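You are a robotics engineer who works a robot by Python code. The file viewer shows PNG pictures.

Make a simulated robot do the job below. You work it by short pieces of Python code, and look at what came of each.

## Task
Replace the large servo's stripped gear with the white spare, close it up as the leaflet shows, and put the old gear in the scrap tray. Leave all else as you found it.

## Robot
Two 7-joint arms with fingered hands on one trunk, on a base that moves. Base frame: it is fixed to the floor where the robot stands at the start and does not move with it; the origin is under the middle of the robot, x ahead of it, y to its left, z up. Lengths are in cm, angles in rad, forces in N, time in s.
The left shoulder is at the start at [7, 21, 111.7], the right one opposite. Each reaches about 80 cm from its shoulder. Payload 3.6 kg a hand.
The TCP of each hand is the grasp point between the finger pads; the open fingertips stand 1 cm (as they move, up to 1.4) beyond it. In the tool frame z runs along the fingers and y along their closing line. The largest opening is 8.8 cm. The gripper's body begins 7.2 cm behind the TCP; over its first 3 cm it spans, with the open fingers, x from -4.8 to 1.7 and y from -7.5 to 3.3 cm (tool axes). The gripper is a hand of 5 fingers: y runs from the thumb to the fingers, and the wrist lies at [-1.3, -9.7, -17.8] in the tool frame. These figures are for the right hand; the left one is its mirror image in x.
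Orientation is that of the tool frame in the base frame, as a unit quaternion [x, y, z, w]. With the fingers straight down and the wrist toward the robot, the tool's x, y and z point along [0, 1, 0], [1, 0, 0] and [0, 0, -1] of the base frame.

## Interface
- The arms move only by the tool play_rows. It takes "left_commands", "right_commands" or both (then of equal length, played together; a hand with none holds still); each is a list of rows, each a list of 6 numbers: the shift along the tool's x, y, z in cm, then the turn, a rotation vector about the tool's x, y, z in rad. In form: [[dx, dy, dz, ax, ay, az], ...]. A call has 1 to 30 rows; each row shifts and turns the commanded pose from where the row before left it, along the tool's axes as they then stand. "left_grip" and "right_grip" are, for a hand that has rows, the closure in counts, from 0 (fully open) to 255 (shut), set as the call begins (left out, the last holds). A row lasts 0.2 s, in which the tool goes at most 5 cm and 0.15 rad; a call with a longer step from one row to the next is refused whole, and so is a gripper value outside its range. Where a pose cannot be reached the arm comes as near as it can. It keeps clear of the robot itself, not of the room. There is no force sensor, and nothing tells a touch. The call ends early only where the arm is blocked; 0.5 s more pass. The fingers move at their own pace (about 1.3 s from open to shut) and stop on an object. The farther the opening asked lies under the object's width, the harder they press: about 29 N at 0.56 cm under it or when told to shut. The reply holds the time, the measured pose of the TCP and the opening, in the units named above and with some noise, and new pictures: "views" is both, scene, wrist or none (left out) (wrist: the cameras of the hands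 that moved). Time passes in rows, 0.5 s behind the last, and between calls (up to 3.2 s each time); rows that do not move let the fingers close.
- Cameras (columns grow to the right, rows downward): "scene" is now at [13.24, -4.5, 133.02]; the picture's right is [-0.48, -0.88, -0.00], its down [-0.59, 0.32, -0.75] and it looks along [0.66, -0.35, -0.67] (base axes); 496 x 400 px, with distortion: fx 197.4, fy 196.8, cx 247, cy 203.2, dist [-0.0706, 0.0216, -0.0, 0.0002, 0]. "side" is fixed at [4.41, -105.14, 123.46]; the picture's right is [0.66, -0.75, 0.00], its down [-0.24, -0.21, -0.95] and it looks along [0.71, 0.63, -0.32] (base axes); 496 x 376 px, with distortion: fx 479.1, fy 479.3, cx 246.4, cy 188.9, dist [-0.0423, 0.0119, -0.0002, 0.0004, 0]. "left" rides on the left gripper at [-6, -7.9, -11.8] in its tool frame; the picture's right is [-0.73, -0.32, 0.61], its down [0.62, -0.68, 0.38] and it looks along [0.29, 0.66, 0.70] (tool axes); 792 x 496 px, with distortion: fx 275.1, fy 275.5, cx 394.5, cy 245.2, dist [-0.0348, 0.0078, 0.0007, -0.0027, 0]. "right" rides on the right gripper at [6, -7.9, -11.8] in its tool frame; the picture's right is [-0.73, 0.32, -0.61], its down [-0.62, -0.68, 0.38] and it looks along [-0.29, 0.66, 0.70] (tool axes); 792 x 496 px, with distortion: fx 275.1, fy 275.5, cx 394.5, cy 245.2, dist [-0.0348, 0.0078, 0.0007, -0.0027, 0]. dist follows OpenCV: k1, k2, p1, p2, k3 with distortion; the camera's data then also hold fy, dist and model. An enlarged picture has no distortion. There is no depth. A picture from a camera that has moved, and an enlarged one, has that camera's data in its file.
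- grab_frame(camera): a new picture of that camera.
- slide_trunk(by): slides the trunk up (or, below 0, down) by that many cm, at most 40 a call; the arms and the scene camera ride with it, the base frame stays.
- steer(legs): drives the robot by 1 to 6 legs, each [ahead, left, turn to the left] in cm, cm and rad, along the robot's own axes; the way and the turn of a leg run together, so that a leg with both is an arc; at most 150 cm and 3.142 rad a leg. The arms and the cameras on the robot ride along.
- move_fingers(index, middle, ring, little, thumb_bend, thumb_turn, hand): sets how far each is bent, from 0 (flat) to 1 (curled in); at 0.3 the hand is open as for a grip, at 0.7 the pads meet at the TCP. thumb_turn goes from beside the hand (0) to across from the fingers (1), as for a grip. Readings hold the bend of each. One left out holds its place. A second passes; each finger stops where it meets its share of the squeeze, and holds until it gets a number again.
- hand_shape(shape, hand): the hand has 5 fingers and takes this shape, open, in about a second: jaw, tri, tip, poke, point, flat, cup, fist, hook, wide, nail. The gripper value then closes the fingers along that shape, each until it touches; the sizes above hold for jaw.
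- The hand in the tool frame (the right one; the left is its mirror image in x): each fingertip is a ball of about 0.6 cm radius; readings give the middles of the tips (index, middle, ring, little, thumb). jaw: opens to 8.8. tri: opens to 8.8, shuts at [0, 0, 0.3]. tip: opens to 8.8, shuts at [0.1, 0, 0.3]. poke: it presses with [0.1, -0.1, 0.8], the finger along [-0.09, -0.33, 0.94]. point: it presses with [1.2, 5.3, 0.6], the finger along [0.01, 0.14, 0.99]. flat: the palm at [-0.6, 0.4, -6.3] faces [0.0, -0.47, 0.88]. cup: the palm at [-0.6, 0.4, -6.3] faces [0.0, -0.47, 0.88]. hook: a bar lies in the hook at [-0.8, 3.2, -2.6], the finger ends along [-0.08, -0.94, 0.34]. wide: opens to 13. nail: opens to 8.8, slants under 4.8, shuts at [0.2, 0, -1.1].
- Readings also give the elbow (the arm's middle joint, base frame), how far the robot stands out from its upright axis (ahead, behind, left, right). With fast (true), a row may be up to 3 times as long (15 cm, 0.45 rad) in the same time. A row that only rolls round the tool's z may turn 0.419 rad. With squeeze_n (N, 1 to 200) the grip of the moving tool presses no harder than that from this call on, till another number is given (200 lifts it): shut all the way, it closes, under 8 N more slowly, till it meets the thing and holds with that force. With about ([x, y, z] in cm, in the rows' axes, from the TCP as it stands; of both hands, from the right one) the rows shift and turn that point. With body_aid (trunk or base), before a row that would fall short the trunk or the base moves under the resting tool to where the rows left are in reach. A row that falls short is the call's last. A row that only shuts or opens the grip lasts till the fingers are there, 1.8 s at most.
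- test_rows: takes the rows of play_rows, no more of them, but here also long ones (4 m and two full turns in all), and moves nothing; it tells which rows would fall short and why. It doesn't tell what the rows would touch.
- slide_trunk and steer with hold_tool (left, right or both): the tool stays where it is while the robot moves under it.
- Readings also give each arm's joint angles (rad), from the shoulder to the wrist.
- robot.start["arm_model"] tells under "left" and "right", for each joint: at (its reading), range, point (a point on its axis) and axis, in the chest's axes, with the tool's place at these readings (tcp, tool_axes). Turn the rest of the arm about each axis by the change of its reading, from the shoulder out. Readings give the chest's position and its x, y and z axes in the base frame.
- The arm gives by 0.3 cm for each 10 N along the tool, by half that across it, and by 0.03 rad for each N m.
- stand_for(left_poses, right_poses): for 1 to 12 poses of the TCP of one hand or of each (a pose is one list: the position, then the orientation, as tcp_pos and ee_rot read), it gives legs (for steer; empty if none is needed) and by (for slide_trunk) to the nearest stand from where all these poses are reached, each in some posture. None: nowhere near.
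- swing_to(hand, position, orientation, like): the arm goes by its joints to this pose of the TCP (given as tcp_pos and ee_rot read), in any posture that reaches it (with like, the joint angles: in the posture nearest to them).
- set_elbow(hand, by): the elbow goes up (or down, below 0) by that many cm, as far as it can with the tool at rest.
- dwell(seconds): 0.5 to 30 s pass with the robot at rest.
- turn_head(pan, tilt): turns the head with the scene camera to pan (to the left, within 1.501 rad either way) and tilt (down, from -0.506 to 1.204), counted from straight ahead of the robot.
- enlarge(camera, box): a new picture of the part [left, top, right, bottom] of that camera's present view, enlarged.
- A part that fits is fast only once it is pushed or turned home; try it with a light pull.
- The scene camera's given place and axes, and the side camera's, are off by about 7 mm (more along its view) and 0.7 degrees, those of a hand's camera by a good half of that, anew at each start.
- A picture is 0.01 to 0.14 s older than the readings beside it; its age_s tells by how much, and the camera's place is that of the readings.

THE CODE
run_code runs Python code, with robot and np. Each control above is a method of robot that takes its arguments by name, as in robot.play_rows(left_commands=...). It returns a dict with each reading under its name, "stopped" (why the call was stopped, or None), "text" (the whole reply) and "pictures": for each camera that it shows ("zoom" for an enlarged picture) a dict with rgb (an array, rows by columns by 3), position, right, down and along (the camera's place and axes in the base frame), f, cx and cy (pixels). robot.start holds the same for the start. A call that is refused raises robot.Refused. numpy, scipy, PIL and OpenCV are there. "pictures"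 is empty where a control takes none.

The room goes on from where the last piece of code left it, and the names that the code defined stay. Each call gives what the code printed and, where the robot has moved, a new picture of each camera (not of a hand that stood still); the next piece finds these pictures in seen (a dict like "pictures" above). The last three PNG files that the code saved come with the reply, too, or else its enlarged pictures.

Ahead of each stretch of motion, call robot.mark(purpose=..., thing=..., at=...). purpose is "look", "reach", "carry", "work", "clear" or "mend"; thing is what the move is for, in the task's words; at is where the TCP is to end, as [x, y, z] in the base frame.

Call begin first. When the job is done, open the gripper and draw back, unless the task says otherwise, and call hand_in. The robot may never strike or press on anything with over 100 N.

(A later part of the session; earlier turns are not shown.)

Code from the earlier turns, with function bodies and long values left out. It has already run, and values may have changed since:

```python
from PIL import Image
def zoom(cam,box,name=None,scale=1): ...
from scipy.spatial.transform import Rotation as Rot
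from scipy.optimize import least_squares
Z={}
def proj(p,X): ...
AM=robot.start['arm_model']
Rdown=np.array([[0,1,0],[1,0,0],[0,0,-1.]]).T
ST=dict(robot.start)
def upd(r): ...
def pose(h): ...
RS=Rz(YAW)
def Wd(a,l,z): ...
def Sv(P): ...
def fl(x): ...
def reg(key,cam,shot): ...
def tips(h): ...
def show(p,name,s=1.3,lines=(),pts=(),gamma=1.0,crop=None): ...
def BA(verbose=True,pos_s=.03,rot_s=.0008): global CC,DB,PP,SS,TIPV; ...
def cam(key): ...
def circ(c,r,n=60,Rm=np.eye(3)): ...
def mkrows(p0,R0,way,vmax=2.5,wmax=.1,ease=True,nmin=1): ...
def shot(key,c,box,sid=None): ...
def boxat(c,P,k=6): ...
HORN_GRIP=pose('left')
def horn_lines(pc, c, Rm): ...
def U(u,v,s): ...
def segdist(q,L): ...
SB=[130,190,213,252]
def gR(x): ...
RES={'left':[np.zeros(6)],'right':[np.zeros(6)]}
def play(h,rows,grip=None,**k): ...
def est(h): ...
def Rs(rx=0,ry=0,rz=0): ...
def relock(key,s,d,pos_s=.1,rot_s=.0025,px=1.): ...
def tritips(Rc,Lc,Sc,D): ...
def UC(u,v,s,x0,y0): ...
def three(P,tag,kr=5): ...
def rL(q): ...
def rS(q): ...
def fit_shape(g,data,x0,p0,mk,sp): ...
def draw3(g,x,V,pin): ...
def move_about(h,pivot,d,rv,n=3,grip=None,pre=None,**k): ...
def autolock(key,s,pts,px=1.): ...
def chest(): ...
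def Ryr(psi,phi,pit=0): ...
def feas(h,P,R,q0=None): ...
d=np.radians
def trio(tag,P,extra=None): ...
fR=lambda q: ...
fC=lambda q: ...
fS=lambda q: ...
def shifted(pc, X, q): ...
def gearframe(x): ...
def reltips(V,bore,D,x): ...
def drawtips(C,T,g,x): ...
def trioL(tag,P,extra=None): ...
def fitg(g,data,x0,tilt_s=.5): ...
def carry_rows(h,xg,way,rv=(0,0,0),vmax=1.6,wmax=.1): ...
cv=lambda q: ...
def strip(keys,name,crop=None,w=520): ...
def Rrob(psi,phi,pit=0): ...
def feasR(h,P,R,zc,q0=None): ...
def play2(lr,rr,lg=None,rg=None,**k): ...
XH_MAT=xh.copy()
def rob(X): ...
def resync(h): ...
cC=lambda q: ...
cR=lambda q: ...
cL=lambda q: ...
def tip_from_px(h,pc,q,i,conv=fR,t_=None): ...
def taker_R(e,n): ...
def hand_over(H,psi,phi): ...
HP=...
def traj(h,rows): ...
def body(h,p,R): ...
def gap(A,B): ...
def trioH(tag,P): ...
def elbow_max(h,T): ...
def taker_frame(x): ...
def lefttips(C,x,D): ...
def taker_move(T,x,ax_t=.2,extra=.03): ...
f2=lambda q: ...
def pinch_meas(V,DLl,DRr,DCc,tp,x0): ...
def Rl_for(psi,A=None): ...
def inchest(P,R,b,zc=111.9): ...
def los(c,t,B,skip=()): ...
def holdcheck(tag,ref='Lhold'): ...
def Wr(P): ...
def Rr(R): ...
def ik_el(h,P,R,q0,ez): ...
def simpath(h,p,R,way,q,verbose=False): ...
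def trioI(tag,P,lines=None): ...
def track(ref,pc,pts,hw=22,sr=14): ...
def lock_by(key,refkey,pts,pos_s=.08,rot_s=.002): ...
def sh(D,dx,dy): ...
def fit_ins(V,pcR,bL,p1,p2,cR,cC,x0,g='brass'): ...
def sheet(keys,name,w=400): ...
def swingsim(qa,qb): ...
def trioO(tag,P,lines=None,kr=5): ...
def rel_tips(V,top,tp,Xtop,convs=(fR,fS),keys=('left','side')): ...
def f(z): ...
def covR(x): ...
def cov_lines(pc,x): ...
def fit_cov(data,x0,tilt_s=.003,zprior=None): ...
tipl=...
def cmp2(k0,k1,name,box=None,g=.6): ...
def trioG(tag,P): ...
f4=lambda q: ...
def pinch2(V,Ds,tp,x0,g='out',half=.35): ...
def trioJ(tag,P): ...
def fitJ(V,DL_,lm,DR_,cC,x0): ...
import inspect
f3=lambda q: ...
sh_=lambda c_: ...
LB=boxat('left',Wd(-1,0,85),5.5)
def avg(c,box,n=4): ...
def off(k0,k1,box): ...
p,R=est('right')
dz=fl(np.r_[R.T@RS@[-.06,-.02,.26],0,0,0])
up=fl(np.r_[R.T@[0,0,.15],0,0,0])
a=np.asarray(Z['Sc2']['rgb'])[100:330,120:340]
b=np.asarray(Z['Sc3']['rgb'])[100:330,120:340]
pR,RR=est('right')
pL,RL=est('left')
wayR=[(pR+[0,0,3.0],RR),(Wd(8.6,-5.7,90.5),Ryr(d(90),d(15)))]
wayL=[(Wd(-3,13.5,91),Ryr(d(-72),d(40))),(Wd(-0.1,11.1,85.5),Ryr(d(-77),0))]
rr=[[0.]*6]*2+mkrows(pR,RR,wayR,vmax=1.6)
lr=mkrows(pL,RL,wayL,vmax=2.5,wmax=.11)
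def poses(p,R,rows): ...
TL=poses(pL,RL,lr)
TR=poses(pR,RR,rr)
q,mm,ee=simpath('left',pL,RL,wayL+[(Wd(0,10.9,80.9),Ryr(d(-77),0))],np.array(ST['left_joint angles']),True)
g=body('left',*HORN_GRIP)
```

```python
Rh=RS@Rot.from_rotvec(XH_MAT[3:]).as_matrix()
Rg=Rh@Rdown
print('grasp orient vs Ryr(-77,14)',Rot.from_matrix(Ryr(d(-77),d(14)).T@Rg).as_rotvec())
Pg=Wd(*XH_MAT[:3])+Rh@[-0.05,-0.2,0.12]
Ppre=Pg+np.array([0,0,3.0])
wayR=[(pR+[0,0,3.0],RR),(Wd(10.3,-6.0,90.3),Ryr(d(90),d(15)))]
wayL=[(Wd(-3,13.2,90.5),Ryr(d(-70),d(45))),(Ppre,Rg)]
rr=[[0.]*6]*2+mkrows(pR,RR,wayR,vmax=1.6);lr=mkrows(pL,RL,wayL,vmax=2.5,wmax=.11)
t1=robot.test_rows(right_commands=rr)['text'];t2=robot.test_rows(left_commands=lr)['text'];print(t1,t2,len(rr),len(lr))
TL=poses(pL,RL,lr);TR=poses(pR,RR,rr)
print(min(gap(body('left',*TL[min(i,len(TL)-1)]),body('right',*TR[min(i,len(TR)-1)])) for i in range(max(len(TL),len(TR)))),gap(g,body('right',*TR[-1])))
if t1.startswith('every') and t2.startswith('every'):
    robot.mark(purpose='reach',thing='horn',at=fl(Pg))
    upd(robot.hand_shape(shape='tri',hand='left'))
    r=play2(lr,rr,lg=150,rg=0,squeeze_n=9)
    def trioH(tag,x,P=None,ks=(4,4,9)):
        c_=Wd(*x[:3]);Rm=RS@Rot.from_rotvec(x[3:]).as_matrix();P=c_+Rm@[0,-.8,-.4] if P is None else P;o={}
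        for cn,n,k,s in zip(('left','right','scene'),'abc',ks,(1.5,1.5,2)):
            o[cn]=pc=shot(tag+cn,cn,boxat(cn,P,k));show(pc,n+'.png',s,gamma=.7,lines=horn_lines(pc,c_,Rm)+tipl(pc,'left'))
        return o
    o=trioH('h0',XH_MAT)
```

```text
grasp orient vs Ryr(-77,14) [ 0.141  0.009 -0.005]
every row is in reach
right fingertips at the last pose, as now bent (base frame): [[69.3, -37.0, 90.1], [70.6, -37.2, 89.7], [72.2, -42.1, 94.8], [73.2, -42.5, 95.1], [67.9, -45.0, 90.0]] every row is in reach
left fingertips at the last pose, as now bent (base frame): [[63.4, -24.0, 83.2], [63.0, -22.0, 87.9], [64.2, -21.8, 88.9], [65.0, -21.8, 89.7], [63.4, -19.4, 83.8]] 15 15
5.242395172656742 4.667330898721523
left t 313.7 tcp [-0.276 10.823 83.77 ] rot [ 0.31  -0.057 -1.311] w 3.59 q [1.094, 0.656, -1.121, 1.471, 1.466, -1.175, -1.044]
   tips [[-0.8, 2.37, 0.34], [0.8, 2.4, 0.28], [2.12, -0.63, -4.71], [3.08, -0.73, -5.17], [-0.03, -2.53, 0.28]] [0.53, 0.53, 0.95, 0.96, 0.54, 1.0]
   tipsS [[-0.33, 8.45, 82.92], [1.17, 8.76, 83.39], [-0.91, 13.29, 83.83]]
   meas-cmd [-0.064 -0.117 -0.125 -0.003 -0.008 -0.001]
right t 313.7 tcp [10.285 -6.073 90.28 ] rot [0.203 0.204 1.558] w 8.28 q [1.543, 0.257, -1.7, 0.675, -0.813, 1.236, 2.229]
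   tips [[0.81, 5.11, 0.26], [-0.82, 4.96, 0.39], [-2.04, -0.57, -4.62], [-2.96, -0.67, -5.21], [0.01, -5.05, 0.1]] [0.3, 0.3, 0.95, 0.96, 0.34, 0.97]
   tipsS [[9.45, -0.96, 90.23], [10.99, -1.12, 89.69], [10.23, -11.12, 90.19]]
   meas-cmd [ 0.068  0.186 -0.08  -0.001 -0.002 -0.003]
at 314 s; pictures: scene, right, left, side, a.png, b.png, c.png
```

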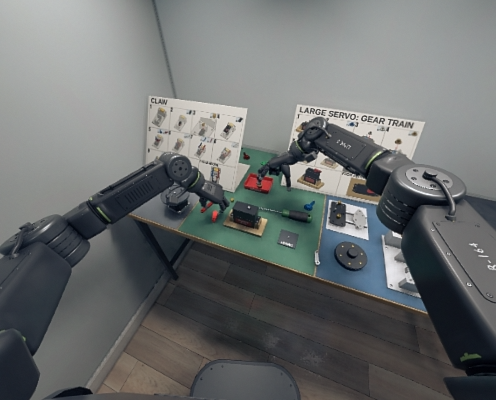

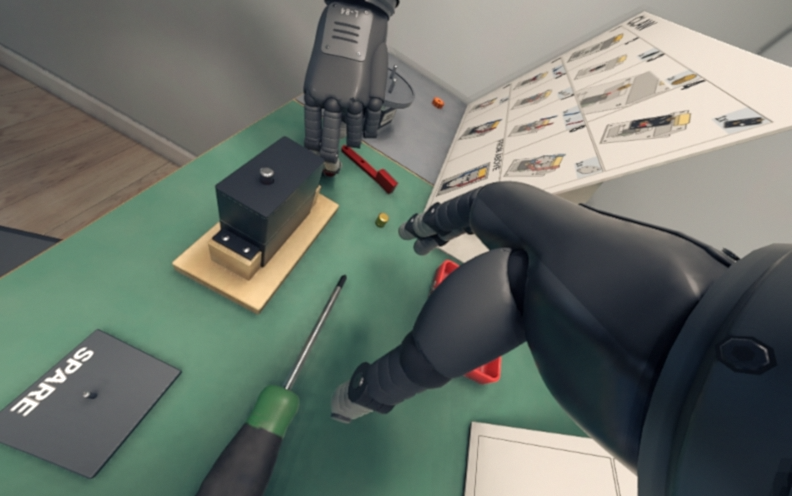

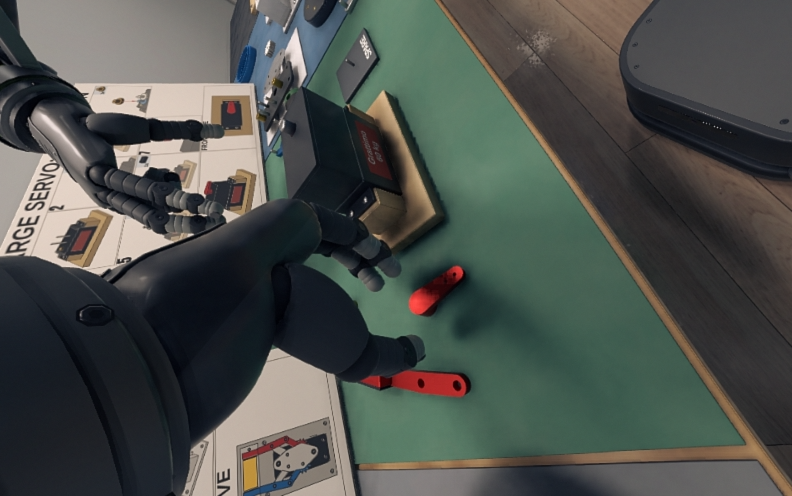

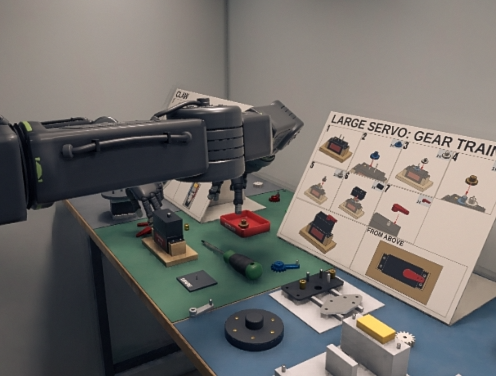

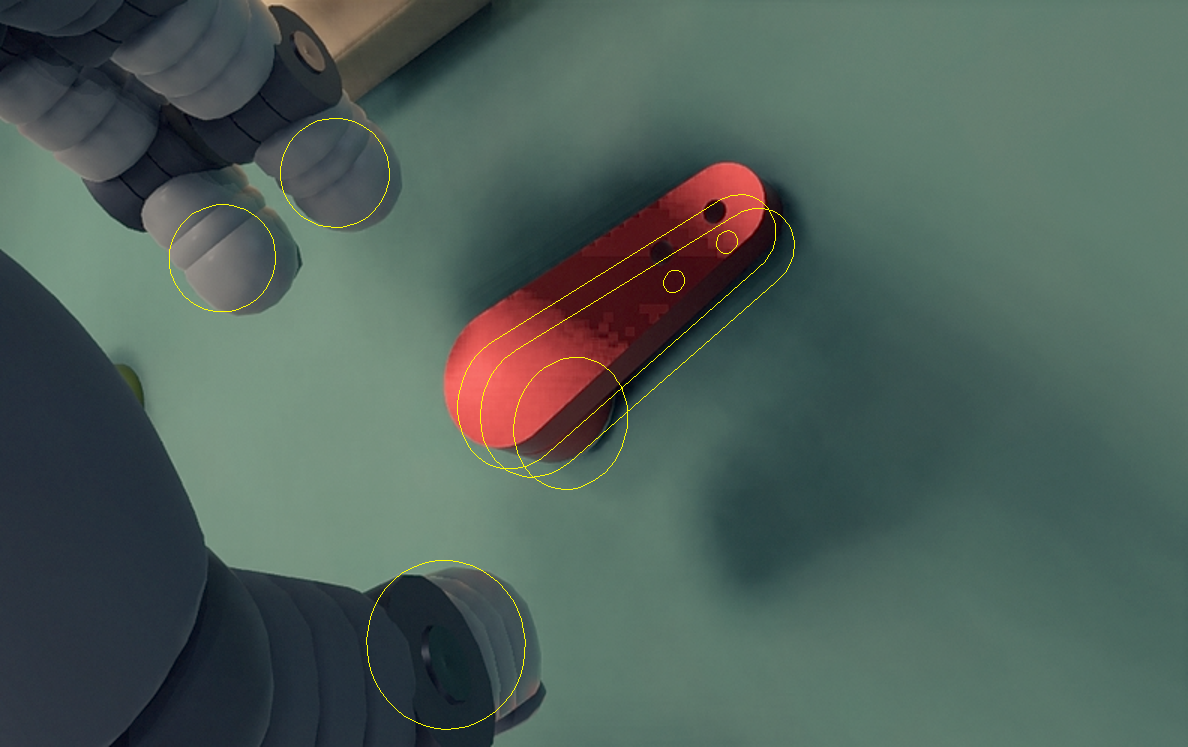

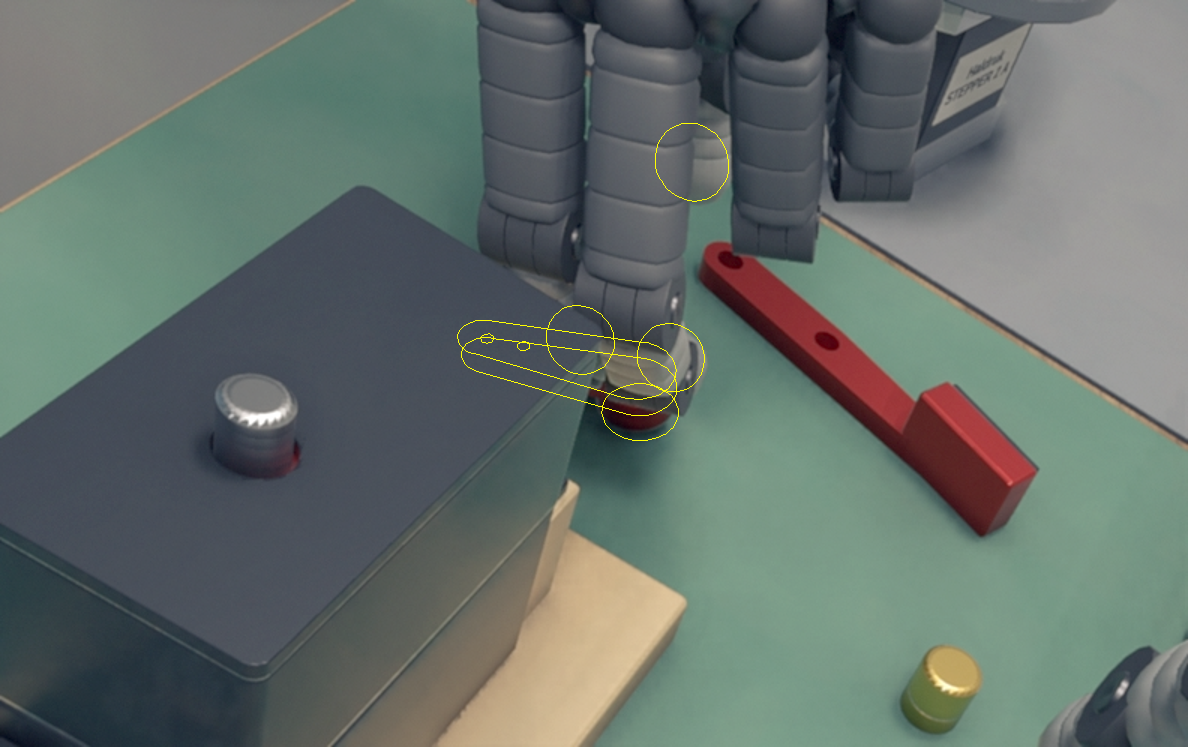

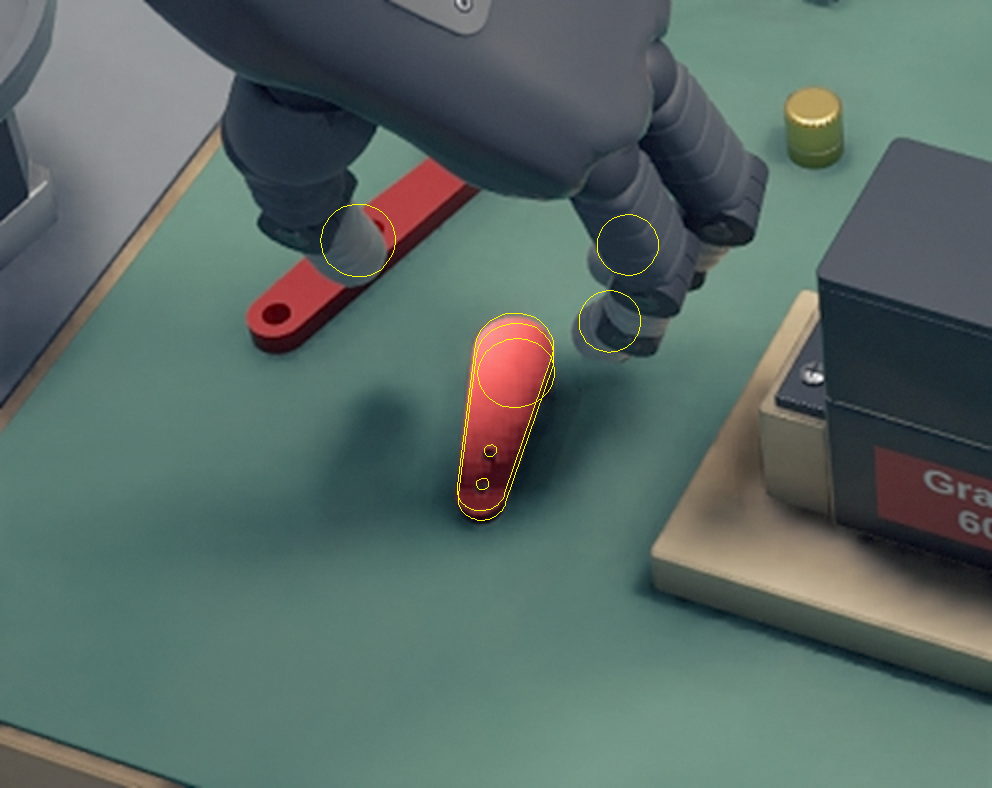

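```python
ch=Wd(*XH_MAT[:3])+Rh@[0,-1.2,-.4]
def crop_at(pc,P,half,s,name,gamma=.6,lines=()):
    u,v=proj(pc,P);x0,y0=int(u-half[0]),int(v-half[1]);show(pc,name,s,gamma=gamma,crop=[x0,y0,x0+2*half[0],y0+2*half[1]],lines=lines)
    return (lambda q:UC(*q,s,x0,y0))
pL0=cam('h0left');cvL=crop_at(pL0,ch,(170,140),3.5,'a.png')
pR0=cam('n1right');cvR=crop_at(pR0,ch,(75,45),8,'b.png')
Z['hs']=avg('side',boxat('side',ch,10));reg('hs','side','S');pS0=cam('hs');cvS=crop_at(pS0,ch,(130,90),4.5,'c.png')
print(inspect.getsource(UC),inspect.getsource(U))
```

```text
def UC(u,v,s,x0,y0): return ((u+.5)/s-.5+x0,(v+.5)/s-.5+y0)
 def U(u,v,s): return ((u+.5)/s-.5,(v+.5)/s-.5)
at 314 s; pictures: a.png, b.png, c.png
```

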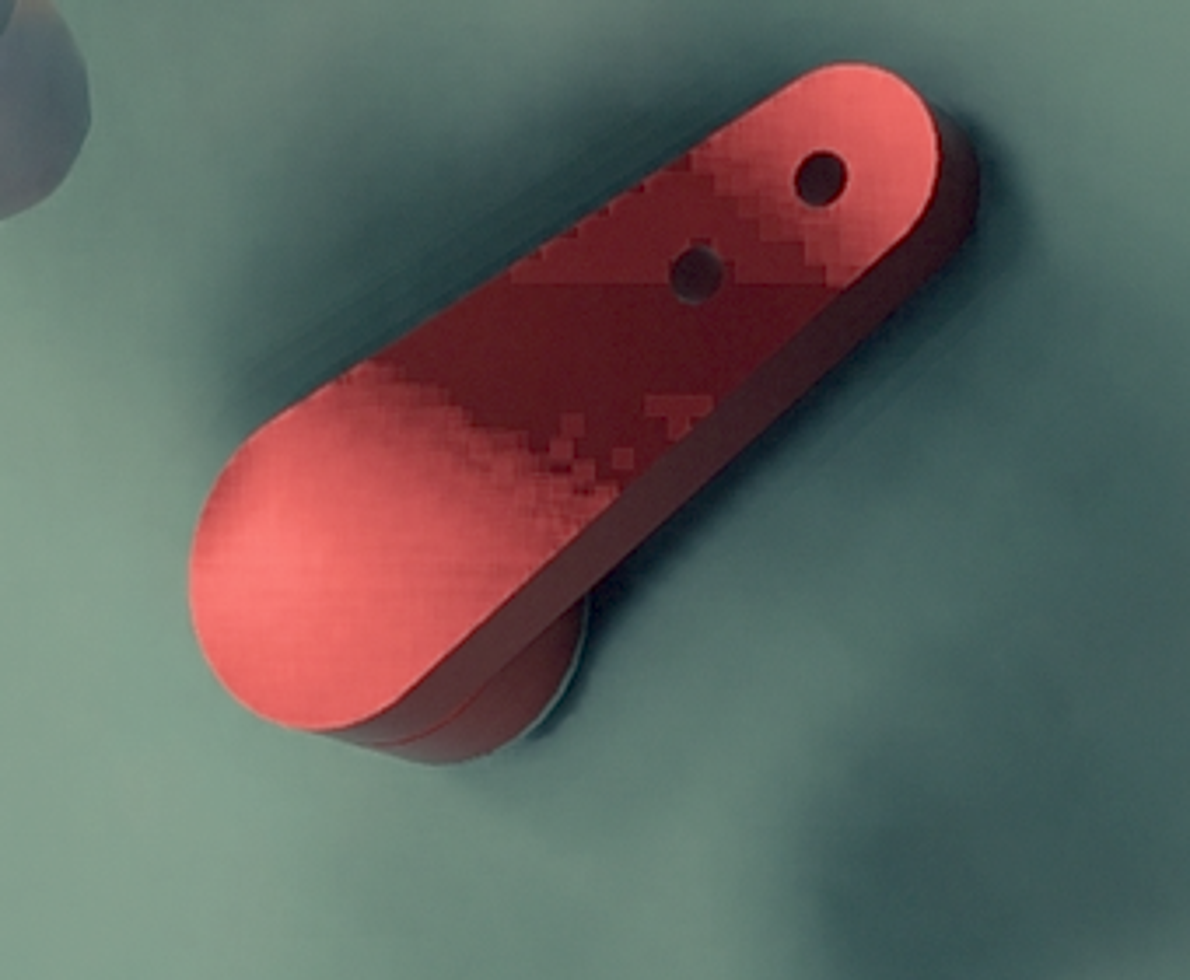

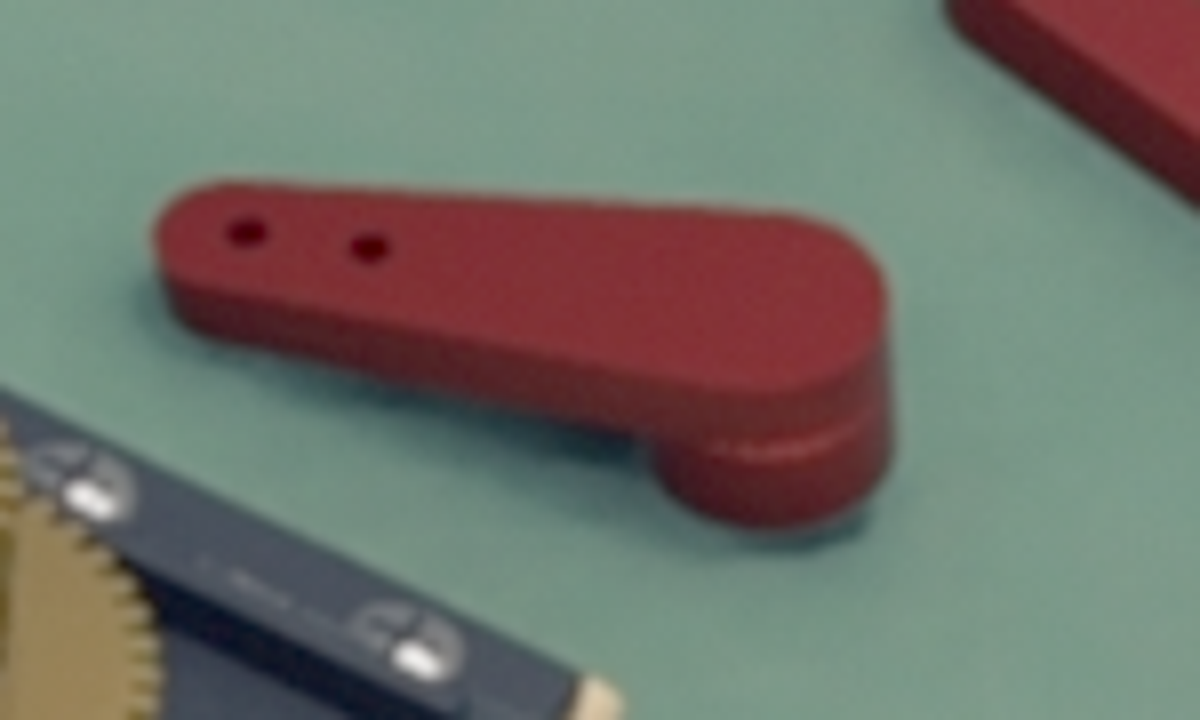

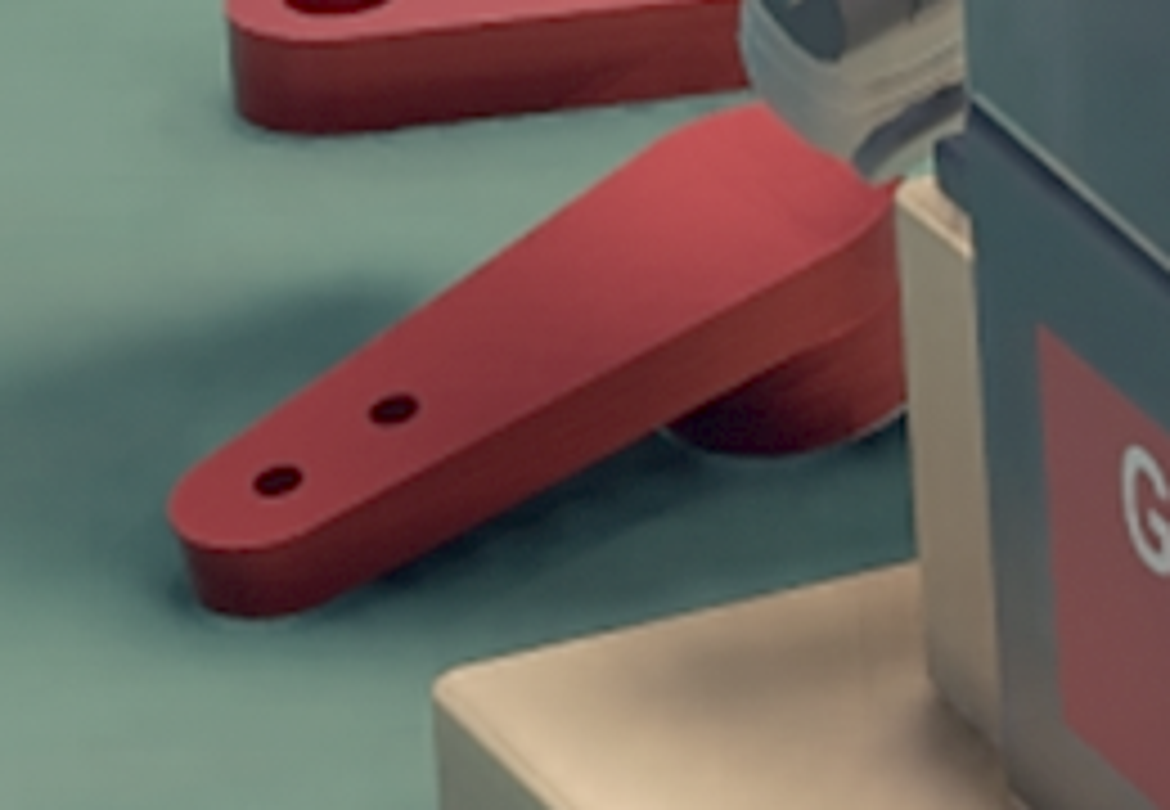

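```python
HS0=dict(r=.745,rt=.45,L=3.0,h1=2.2,h2=2.9,t=.45,H=1.15,rh=.72)
def hl(pc,x,S):
    c=Wd(*x[:3]);Rm=RS@Rot.from_rotvec(x[3:6]).as_matrix();al=np.arcsin((S['r']-S['rt'])/S['L'])
    t=np.linspace(-al,np.pi+al,30);t2=np.linspace(al,np.pi-al,20)
    o=np.r_[np.stack([S['r']*np.cos(t),S['r']*np.sin(t),0*t],1),np.stack([-S['rt']*np.cos(t2),-S['L']-S['rt']*np.sin(t2),0*t2],1)];o=np.r_[o,o[:1]]
    L=[o,o+[0,0,-S['t']],circ([0,0,-S['H']],S['rh']),circ([0,-S['h1'],0],.12,20),circ([0,-S['h2'],0],.12,20)]
    return [proj(pc,c+l@Rm.T) for l in L],proj(pc,c+np.array([[0,-S['h1'],0],[0,-S['h2'],0]])@Rm.T)
def fith(data,x0,S0,free=(),zp=None,tilt=None):
    """data: (pc,conv,dict(holes,top,low,hub),landmarks,pos_s,px_s)"""
    n=len(data);nf=len(free)
    def un(z):
        S=dict(S0);S.update({k:S0[k]+z[6+i] for i,k in enumerate(free)});cs_=[]
        for i,dd in enumerate(data):
            p=dict(dd[0]);p['position']=np.array(p['position'])+z[6+nf+3*i:9+nf+3*i];cs_.append(p)
        return z[:6],S,cs_
    def f(z):
        x,S,cs_=un(z);r_=[]
        for i,(pc,(_,cv,dd,lm,ps_,sg)) in enumerate(zip(cs_,data)):
            L,Hh=hl(pc,x,S)
            for j,q in enumerate(dd.get('holes',[])):
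                if q is not None: r_+=list(1.5*(Hh[j]-np.array(cv(q)))/sg)
            for k,j in (('top',0),('low',1),('hub',2)): r_+=[segdist(np.array(cv(q)),L[j])/sg for q in dd.get(k,[])]
            for k,q in lm.items(): r_+=list(2*(proj(pc,PP[k])-cv(q))/sg)
            r_+=list(z[6+nf+3*i:9+nf+3*i]/ps_)
        if zp is not None: r_.append((x[2]-zp[0])/zp[1])
        if tilt is not None: r_+=list((Rot.from_rotvec(x[3:6]).as_matrix()[:2,2]-tilt[0])/tilt[1])
        return np.r_[r_,z[6:6+nf]/.1]
    s=least_squares(f,np.r_[x0,np.zeros(nf+3*n)],loss='soft_l1');x,S,cs_=un(s.x);sd=np.sqrt(np.diag(np.linalg.pinv(s.jac.T@s.jac)))[:6]
    Rm=Rot.from_rotvec(x[3:]).as_matrix()
    print('horn top',x[:3],'zyx deg',np.degrees(Rot.from_matrix(Rm).as_euler('ZYX')).round(1),'up',Rm[:,2],'rms',round(np.sqrt(np.mean(s.fun**2)),2),'sd',sd,'\n shape',{k:round(v,3) for k,v in S.items()},'cam shifts',(s.x[6+nf:].reshape(-1,3)@RS).round(2).tolist())
    return x,S,cs_
D=[(pL0,cvL,dict(holes=[(697,274),(820,179)],top=[(190,580),(205,500),(250,437),(370,358),(520,262),(690,152),(790,85),(855,63),(915,90),(940,160),(915,225),(840,292),(620,493),(450,650),(390,704),(315,730),(240,703),(203,650)],low=[(980,185),(950,252),(800,393),(600,580),(500,668),(400,742)],hub=[(585,620),(560,690),(500,748),(440,764)]),{},.2,.7),
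   (pR0,cvR,dict(holes=[(369,247),(247,231)],top=[(156,235),(185,195),(240,182),(500,198),(780,213),(860,245),(886,300),(850,365),(760,392),(500,338),(220,288)],low=[(200,333),(400,382),(620,432),(760,455)],hub=[(660,480),(720,522),(780,528),(850,508),(888,465)]),{},.15,.5),
   (pS0,cvS,dict(holes=[(393,409),(278,481)],top=[(168,510),(195,467),(400,318),(640,155),(700,118),(750,104),(880,212),(820,260),(560,398),(320,530),(240,548),(190,540)],low=[(210,608),(260,617),(330,598),(500,512),(660,428),(800,355)],hub=[(690,443),(770,455),(850,437),(900,408)]),{},.05,.6)]
xh,HS,ch_=fith(D,XH_MAT,HS0,free=list(HS0))
Rm=Rot.from_rotvec(xh[3:]).as_matrix()
print('lowest hub',(xh[:3]+circ([0,0,-HS['H']],HS['rh'])@Rm.T)[:,2].min(),'lowest tip',(xh[:3]+circ([0,-HS['L'],-HS['t']],HS['rt'])@Rm.T)[:,2].min())
crop_at(ch_[0],ch,(170,140),3,'a.png',lines=hl(ch_[0],xh,HS)[0]);crop_at(ch_[1],ch,(75,45),7,'b.png',lines=hl(ch_[1],xh,HS)[0]);crop_at(ch_[2],ch,(130,90),4,'c.png',lines=hl(ch_[2],xh,HS)[0])
```

```text
horn top [-0.163 10.649 81.1  ] zyx deg [-75.    5.8  13.2] up [-0.196 -0.155  0.968] rms 0.73 sd [0.076 0.158 0.086 0.006 0.007 0.002] 
 shape {'r': np.float64(0.752), 'rt': np.float64(0.446), 'L': np.float64(3.016), 'h1': np.float64(2.21), 'h2': np.float64(2.906), 't': np.float64(0.442), 'H': np.float64(1.086), 'rh': np.float64(0.73)} cam shifts [[0.09, -0.03, -0.12], [0.15, -0.07, 0.08], [-0.02, 0.01, -0.0]]
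lowest hub 79.86607438166301 lowest tip 79.87255779878477
at 314 s; pictures: a.png, b.png, c.png
```

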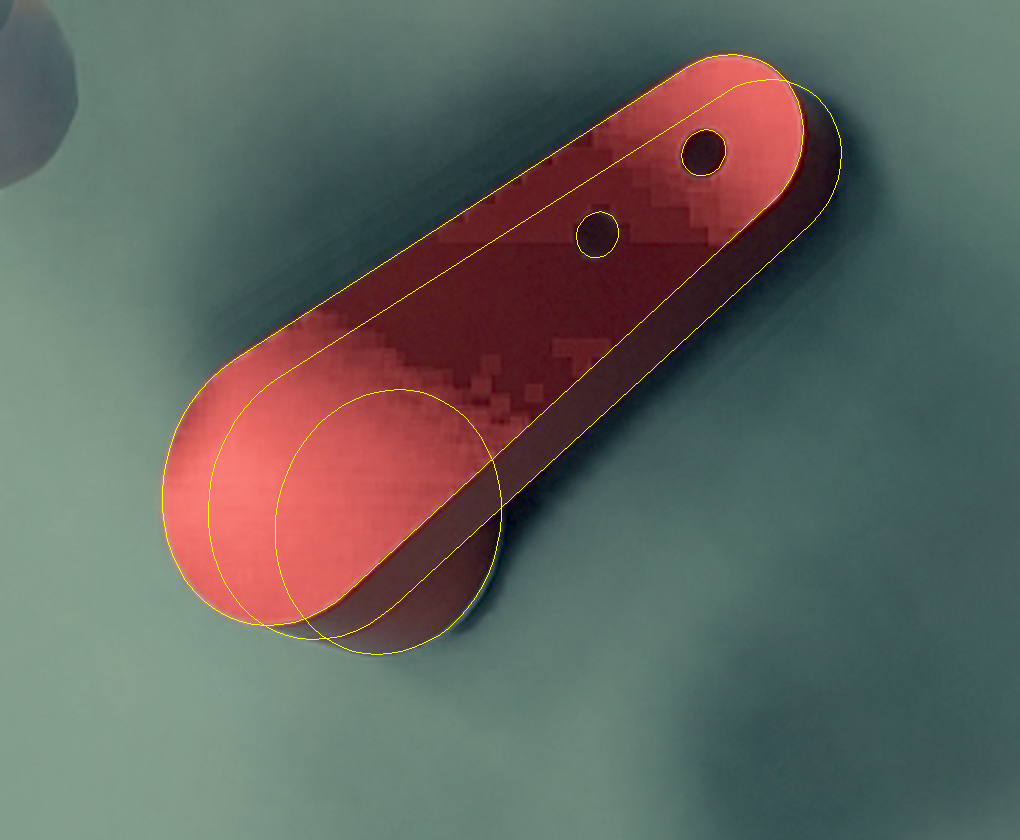

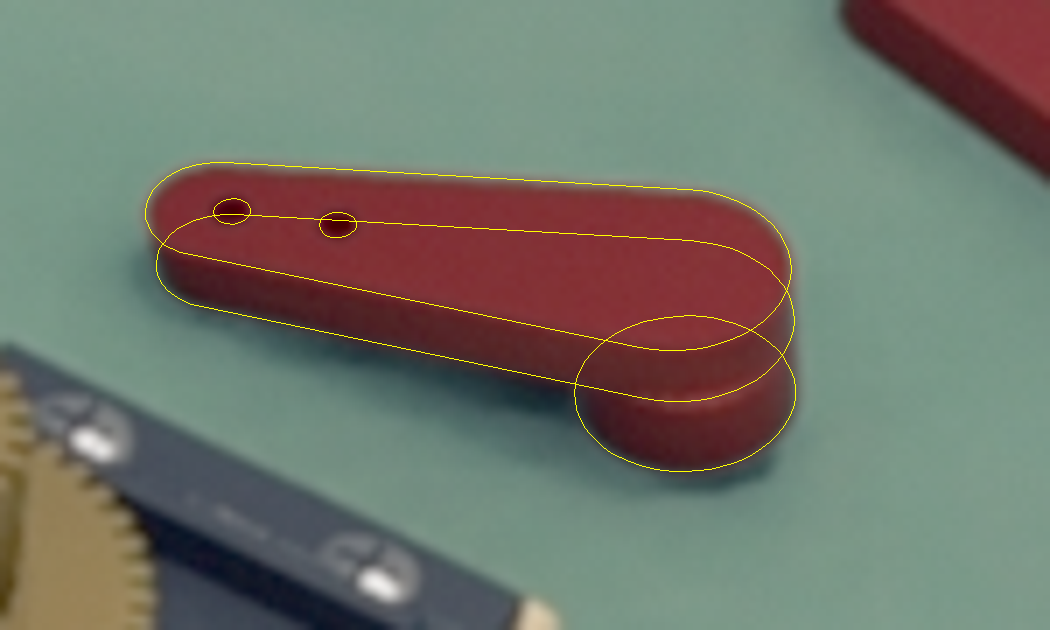

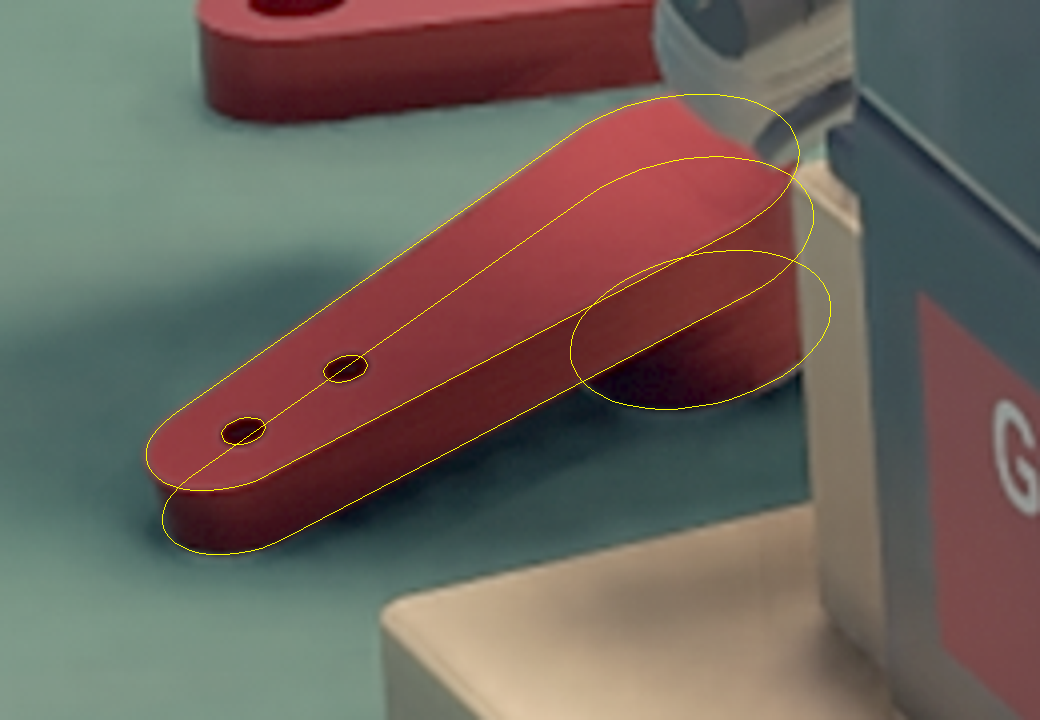

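```python
Rh=RS@Rot.from_rotvec(xh[3:]).as_matrix();Rg=Rh@Rdown
Pg=Wd(*xh[:3])+Rh@[-0.03,-0.2,0.12]
shiftL=ch_[0]['position']-pL0['position']
pm,Rm_=pose('left');p,R=est('left')
print('meas',Sv(pm),'est',Sv(p),'true~',Sv(pm+shiftL),'goal',Sv(Pg))
dP=Pg-(pm+shiftL);Q=Rg@Rm_.T
way=[(p+dP+Rh@[0,0,1.3],Q@R),(p+dP,Q@R)]
rows=mkrows(p,R,way,vmax=.7,wmax=.05);print(len(rows),robot.test_rows(left_commands=rows)['text'])
robot.mark(purpose='reach',thing='horn',at=fl(Pg))
r=play('left',rows,178)
def trioH(tag,x,P=None,ks=(4,9,9),cams=('left','side','scene'),ss=(1.5,2,2),ov=True):
    c_=Wd(*x[:3]);Rm=RS@Rot.from_rotvec(x[3:]).as_matrix();P=c_+Rm@[0,-.8,-.4] if P is None else P;o={}
    for cn,n,k,s in zip(cams,'abc',ks,ss):
        o[cn]=pc=shot(tag+cn,cn,boxat(cn,P,k));show(pc,n+'.png',s,gamma=.6,lines=(hl(pc,x,HS)[0]+tipl(pc,'left')) if ov else ())
    return o
o=trioH('h1',xh)
print(((np.array(tips('left'))-Wd(*xh[:3]))@Rh).round(2) if True else '')
```

```text
meas [-0.276 10.823 83.77 ] est [-0.251 10.85  83.862] true~ [-0.189 10.79  83.655] goal [-0.383 10.613 81.173]
5 every row is in reach
left fingertips at the last pose, as now bent (base frame): [[62.4, -24.2, 80.5], [64.0, -24.3, 81.0], [64.1, -21.8, 86.4], [65.0, -21.8, 87.1], [63.2, -19.4, 81.3]]
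left t 315.3 tcp [-0.265 10.671 81.37 ] rot [ 0.257 -0.066 -1.318] w 2.8 q [1.052, 0.637, -1.114, 1.412, 1.501, -1.154, -1.105]
   tips [[-0.7, 1.92, 0.33], [0.83, 1.89, 0.36], [2.09, -0.61, -4.65], [3.08, -0.68, -5.14], [0.03, -2.03, 0.26]] [0.58, 0.58, 0.95, 0.96, 0.57, 1.0]
   tipsS [[-0.38, 8.71, 80.71], [1.07, 9.09, 81.02], [-0.7, 12.67, 81.32]]
   meas-cmd [ 0.15  -0.099 -0.045 -0.008 -0.004 -0.005] mean [-0.018 -0.085 -0.027 -0.003 -0.003 -0.002]
[[ 1.84 -0.74 -0.04]
 [ 1.82  0.79 -0.08]
 [-0.7   2.08  4.92]
 [-0.77  3.08  5.4 ]
 [-2.1   0.    0.01]]
at 315 s; pictures: scene, left, side, a.png, b.png, c.png
```

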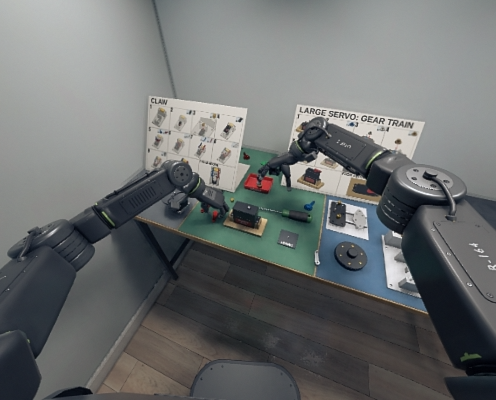

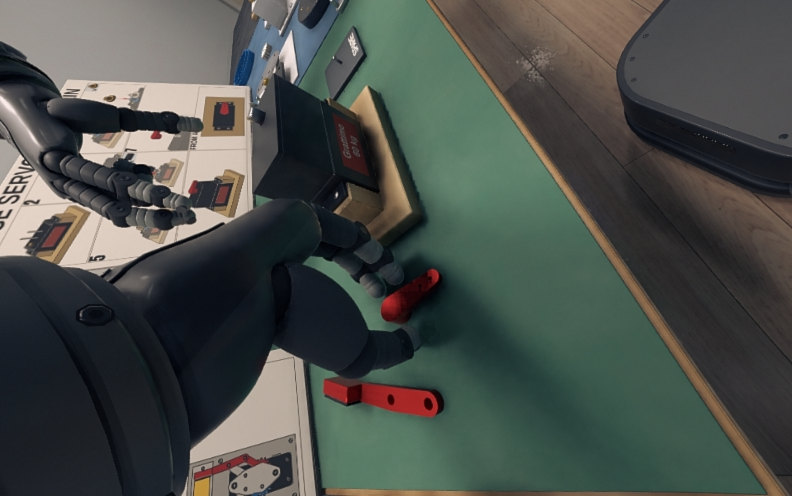

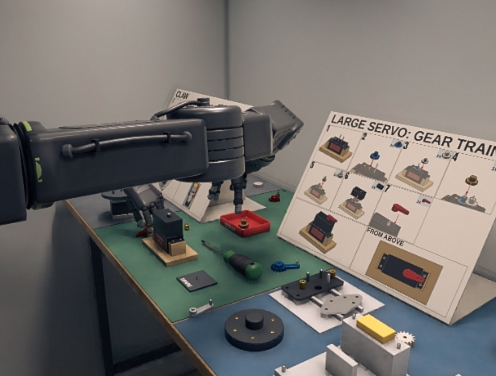

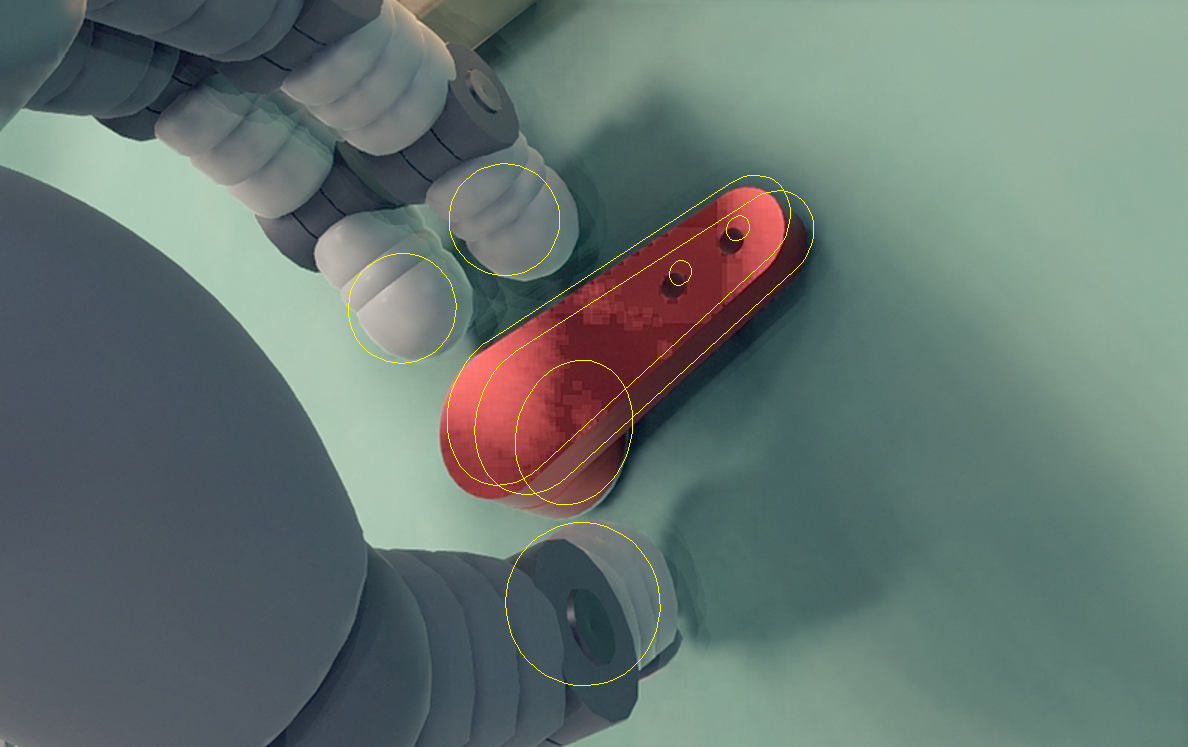

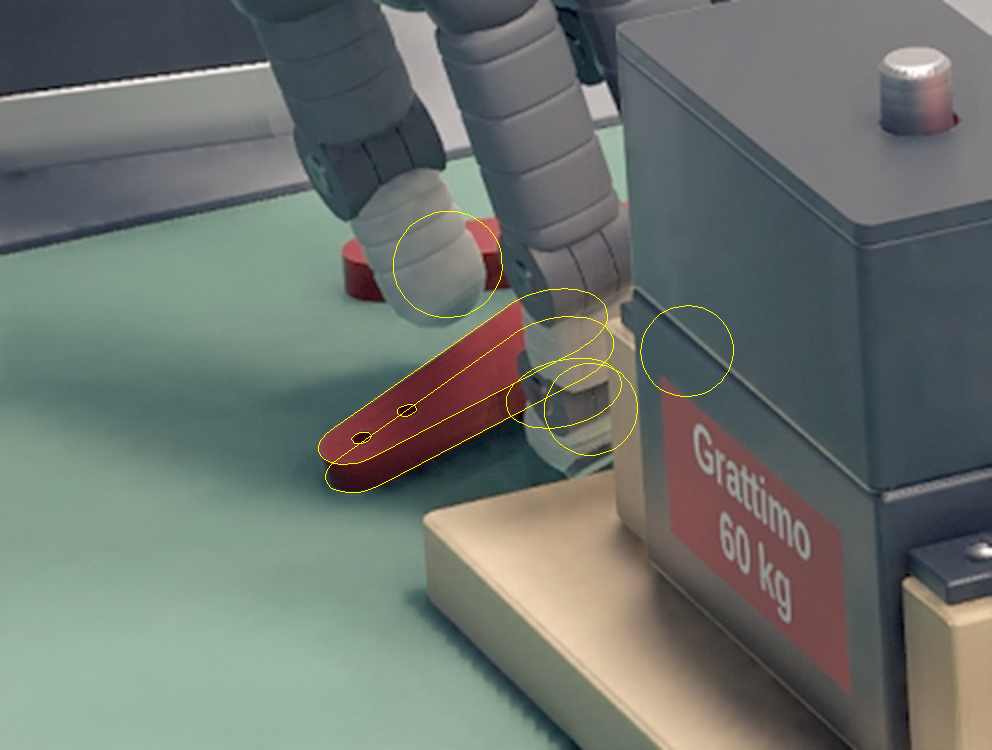

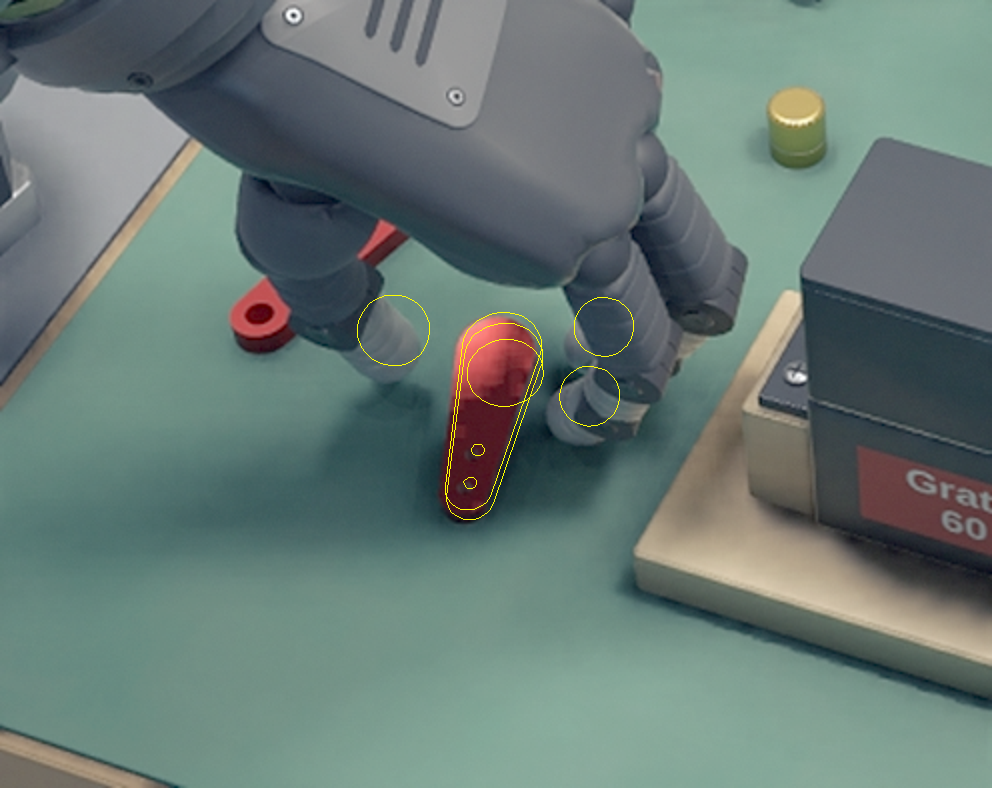

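```python
f15=lambda q:U(*q,1.5)
def lockh(pc,cv,x,holes,top,ps_=.15):
    def f(z):
        p=dict(pc);p['position']=np.array(pc['position'])+z;L,Hh=hl(p,x,HS)
        return np.r_[(Hh-np.array([cv(q) for q in holes])).ravel(),[segdist(np.array(cv(q)),L[0]) for q in top],z/ps_]
    s=least_squares(f,np.zeros(3));p=dict(pc);p['position']=np.array(pc['position'])+s.x;print('shift',s.x@RS,s.fun.round(1));return p
pl1=lockh(o['left'],f15,xh,[(674,286),(731,241)],[(440,432),(748,186),(490,499),(600,281),(784,225)])
for n,ql,qs in (('thumb',(600,603),(432,272)),('index',(524,223),(570,425))):
    def f(P): return np.r_[proj(pl1,P)-f15(ql),proj(o['side'],P)-f2(qs)]
    s=least_squares(f,Wd(*xh[:3]));print(n,Sv(s.x),'in horn frame',(s.x-Wd(*xh[:3]))@Rh,s.fun.round(1))
sh1=pl1['position']-o['left']['position']
print(((np.array(tips('left'))+sh1-Wd(*xh[:3]))@Rh).round(2))
```

```text
shift [-0.062 -0.11  -0.07 ] [ 0.2 -0.   0.6  0.4  0.3  1.5  0.   2.5  0.2 -0.6 -0.6 -0.5]
thumb [-0.959 12.62  81.266] in horn frame [-2.115 -0.265  0.012] [-0.7  0.2 -0.9  1.1]
index [-0.644  8.73  80.571] in horn frame [ 1.775 -1.015 -0.121] [ 0.6 -0.2  0.7 -0.8]
[[ 1.94 -0.84 -0.08]
 [ 1.92  0.69 -0.12]
 [-0.6   1.98  4.88]
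 [-0.67  2.98  5.36]
 [-2.01 -0.09 -0.03]]
at 315 s; pictures: none, as the robot has not moved
```

```python
p,R=est('left');dv=Rh@[0.08,0.0,-0.21]
rows=[fl(np.r_[R.T@dv/2,0,0,0])]*2
r=play('left',rows,195)
o=trioH('h2',xh,ov=False)
```

```text
left t 316.2 tcp [-0.458 10.618 81.23 ] rot [ 0.26  -0.065 -1.318] w 2.05 q [1.051, 0.634, -1.115, 1.41, 1.499, -1.152, -1.105]
   tips [[-0.73, 1.39, 0.19], [0.72, 1.69, 0.29], [2.09, -0.55, -4.73], [3.02, -0.74, -5.28], [0.06, -1.49, 0.23]] [0.64, 0.62, 0.96, 0.97, 0.61, 1.0]
   tipsS [[-0.76, 9.14, 80.74], [0.71, 9.2, 80.94], [-0.73, 12.1, 81.17]]
   meas-cmd [-0.104 -0.108  0.027 -0.005 -0.005 -0.005] mean [-0.036 -0.088 -0.033 -0.004 -0.004 -0.002]
at 316 s; pictures: scene, left, side, a.png, b.png, c.png
```

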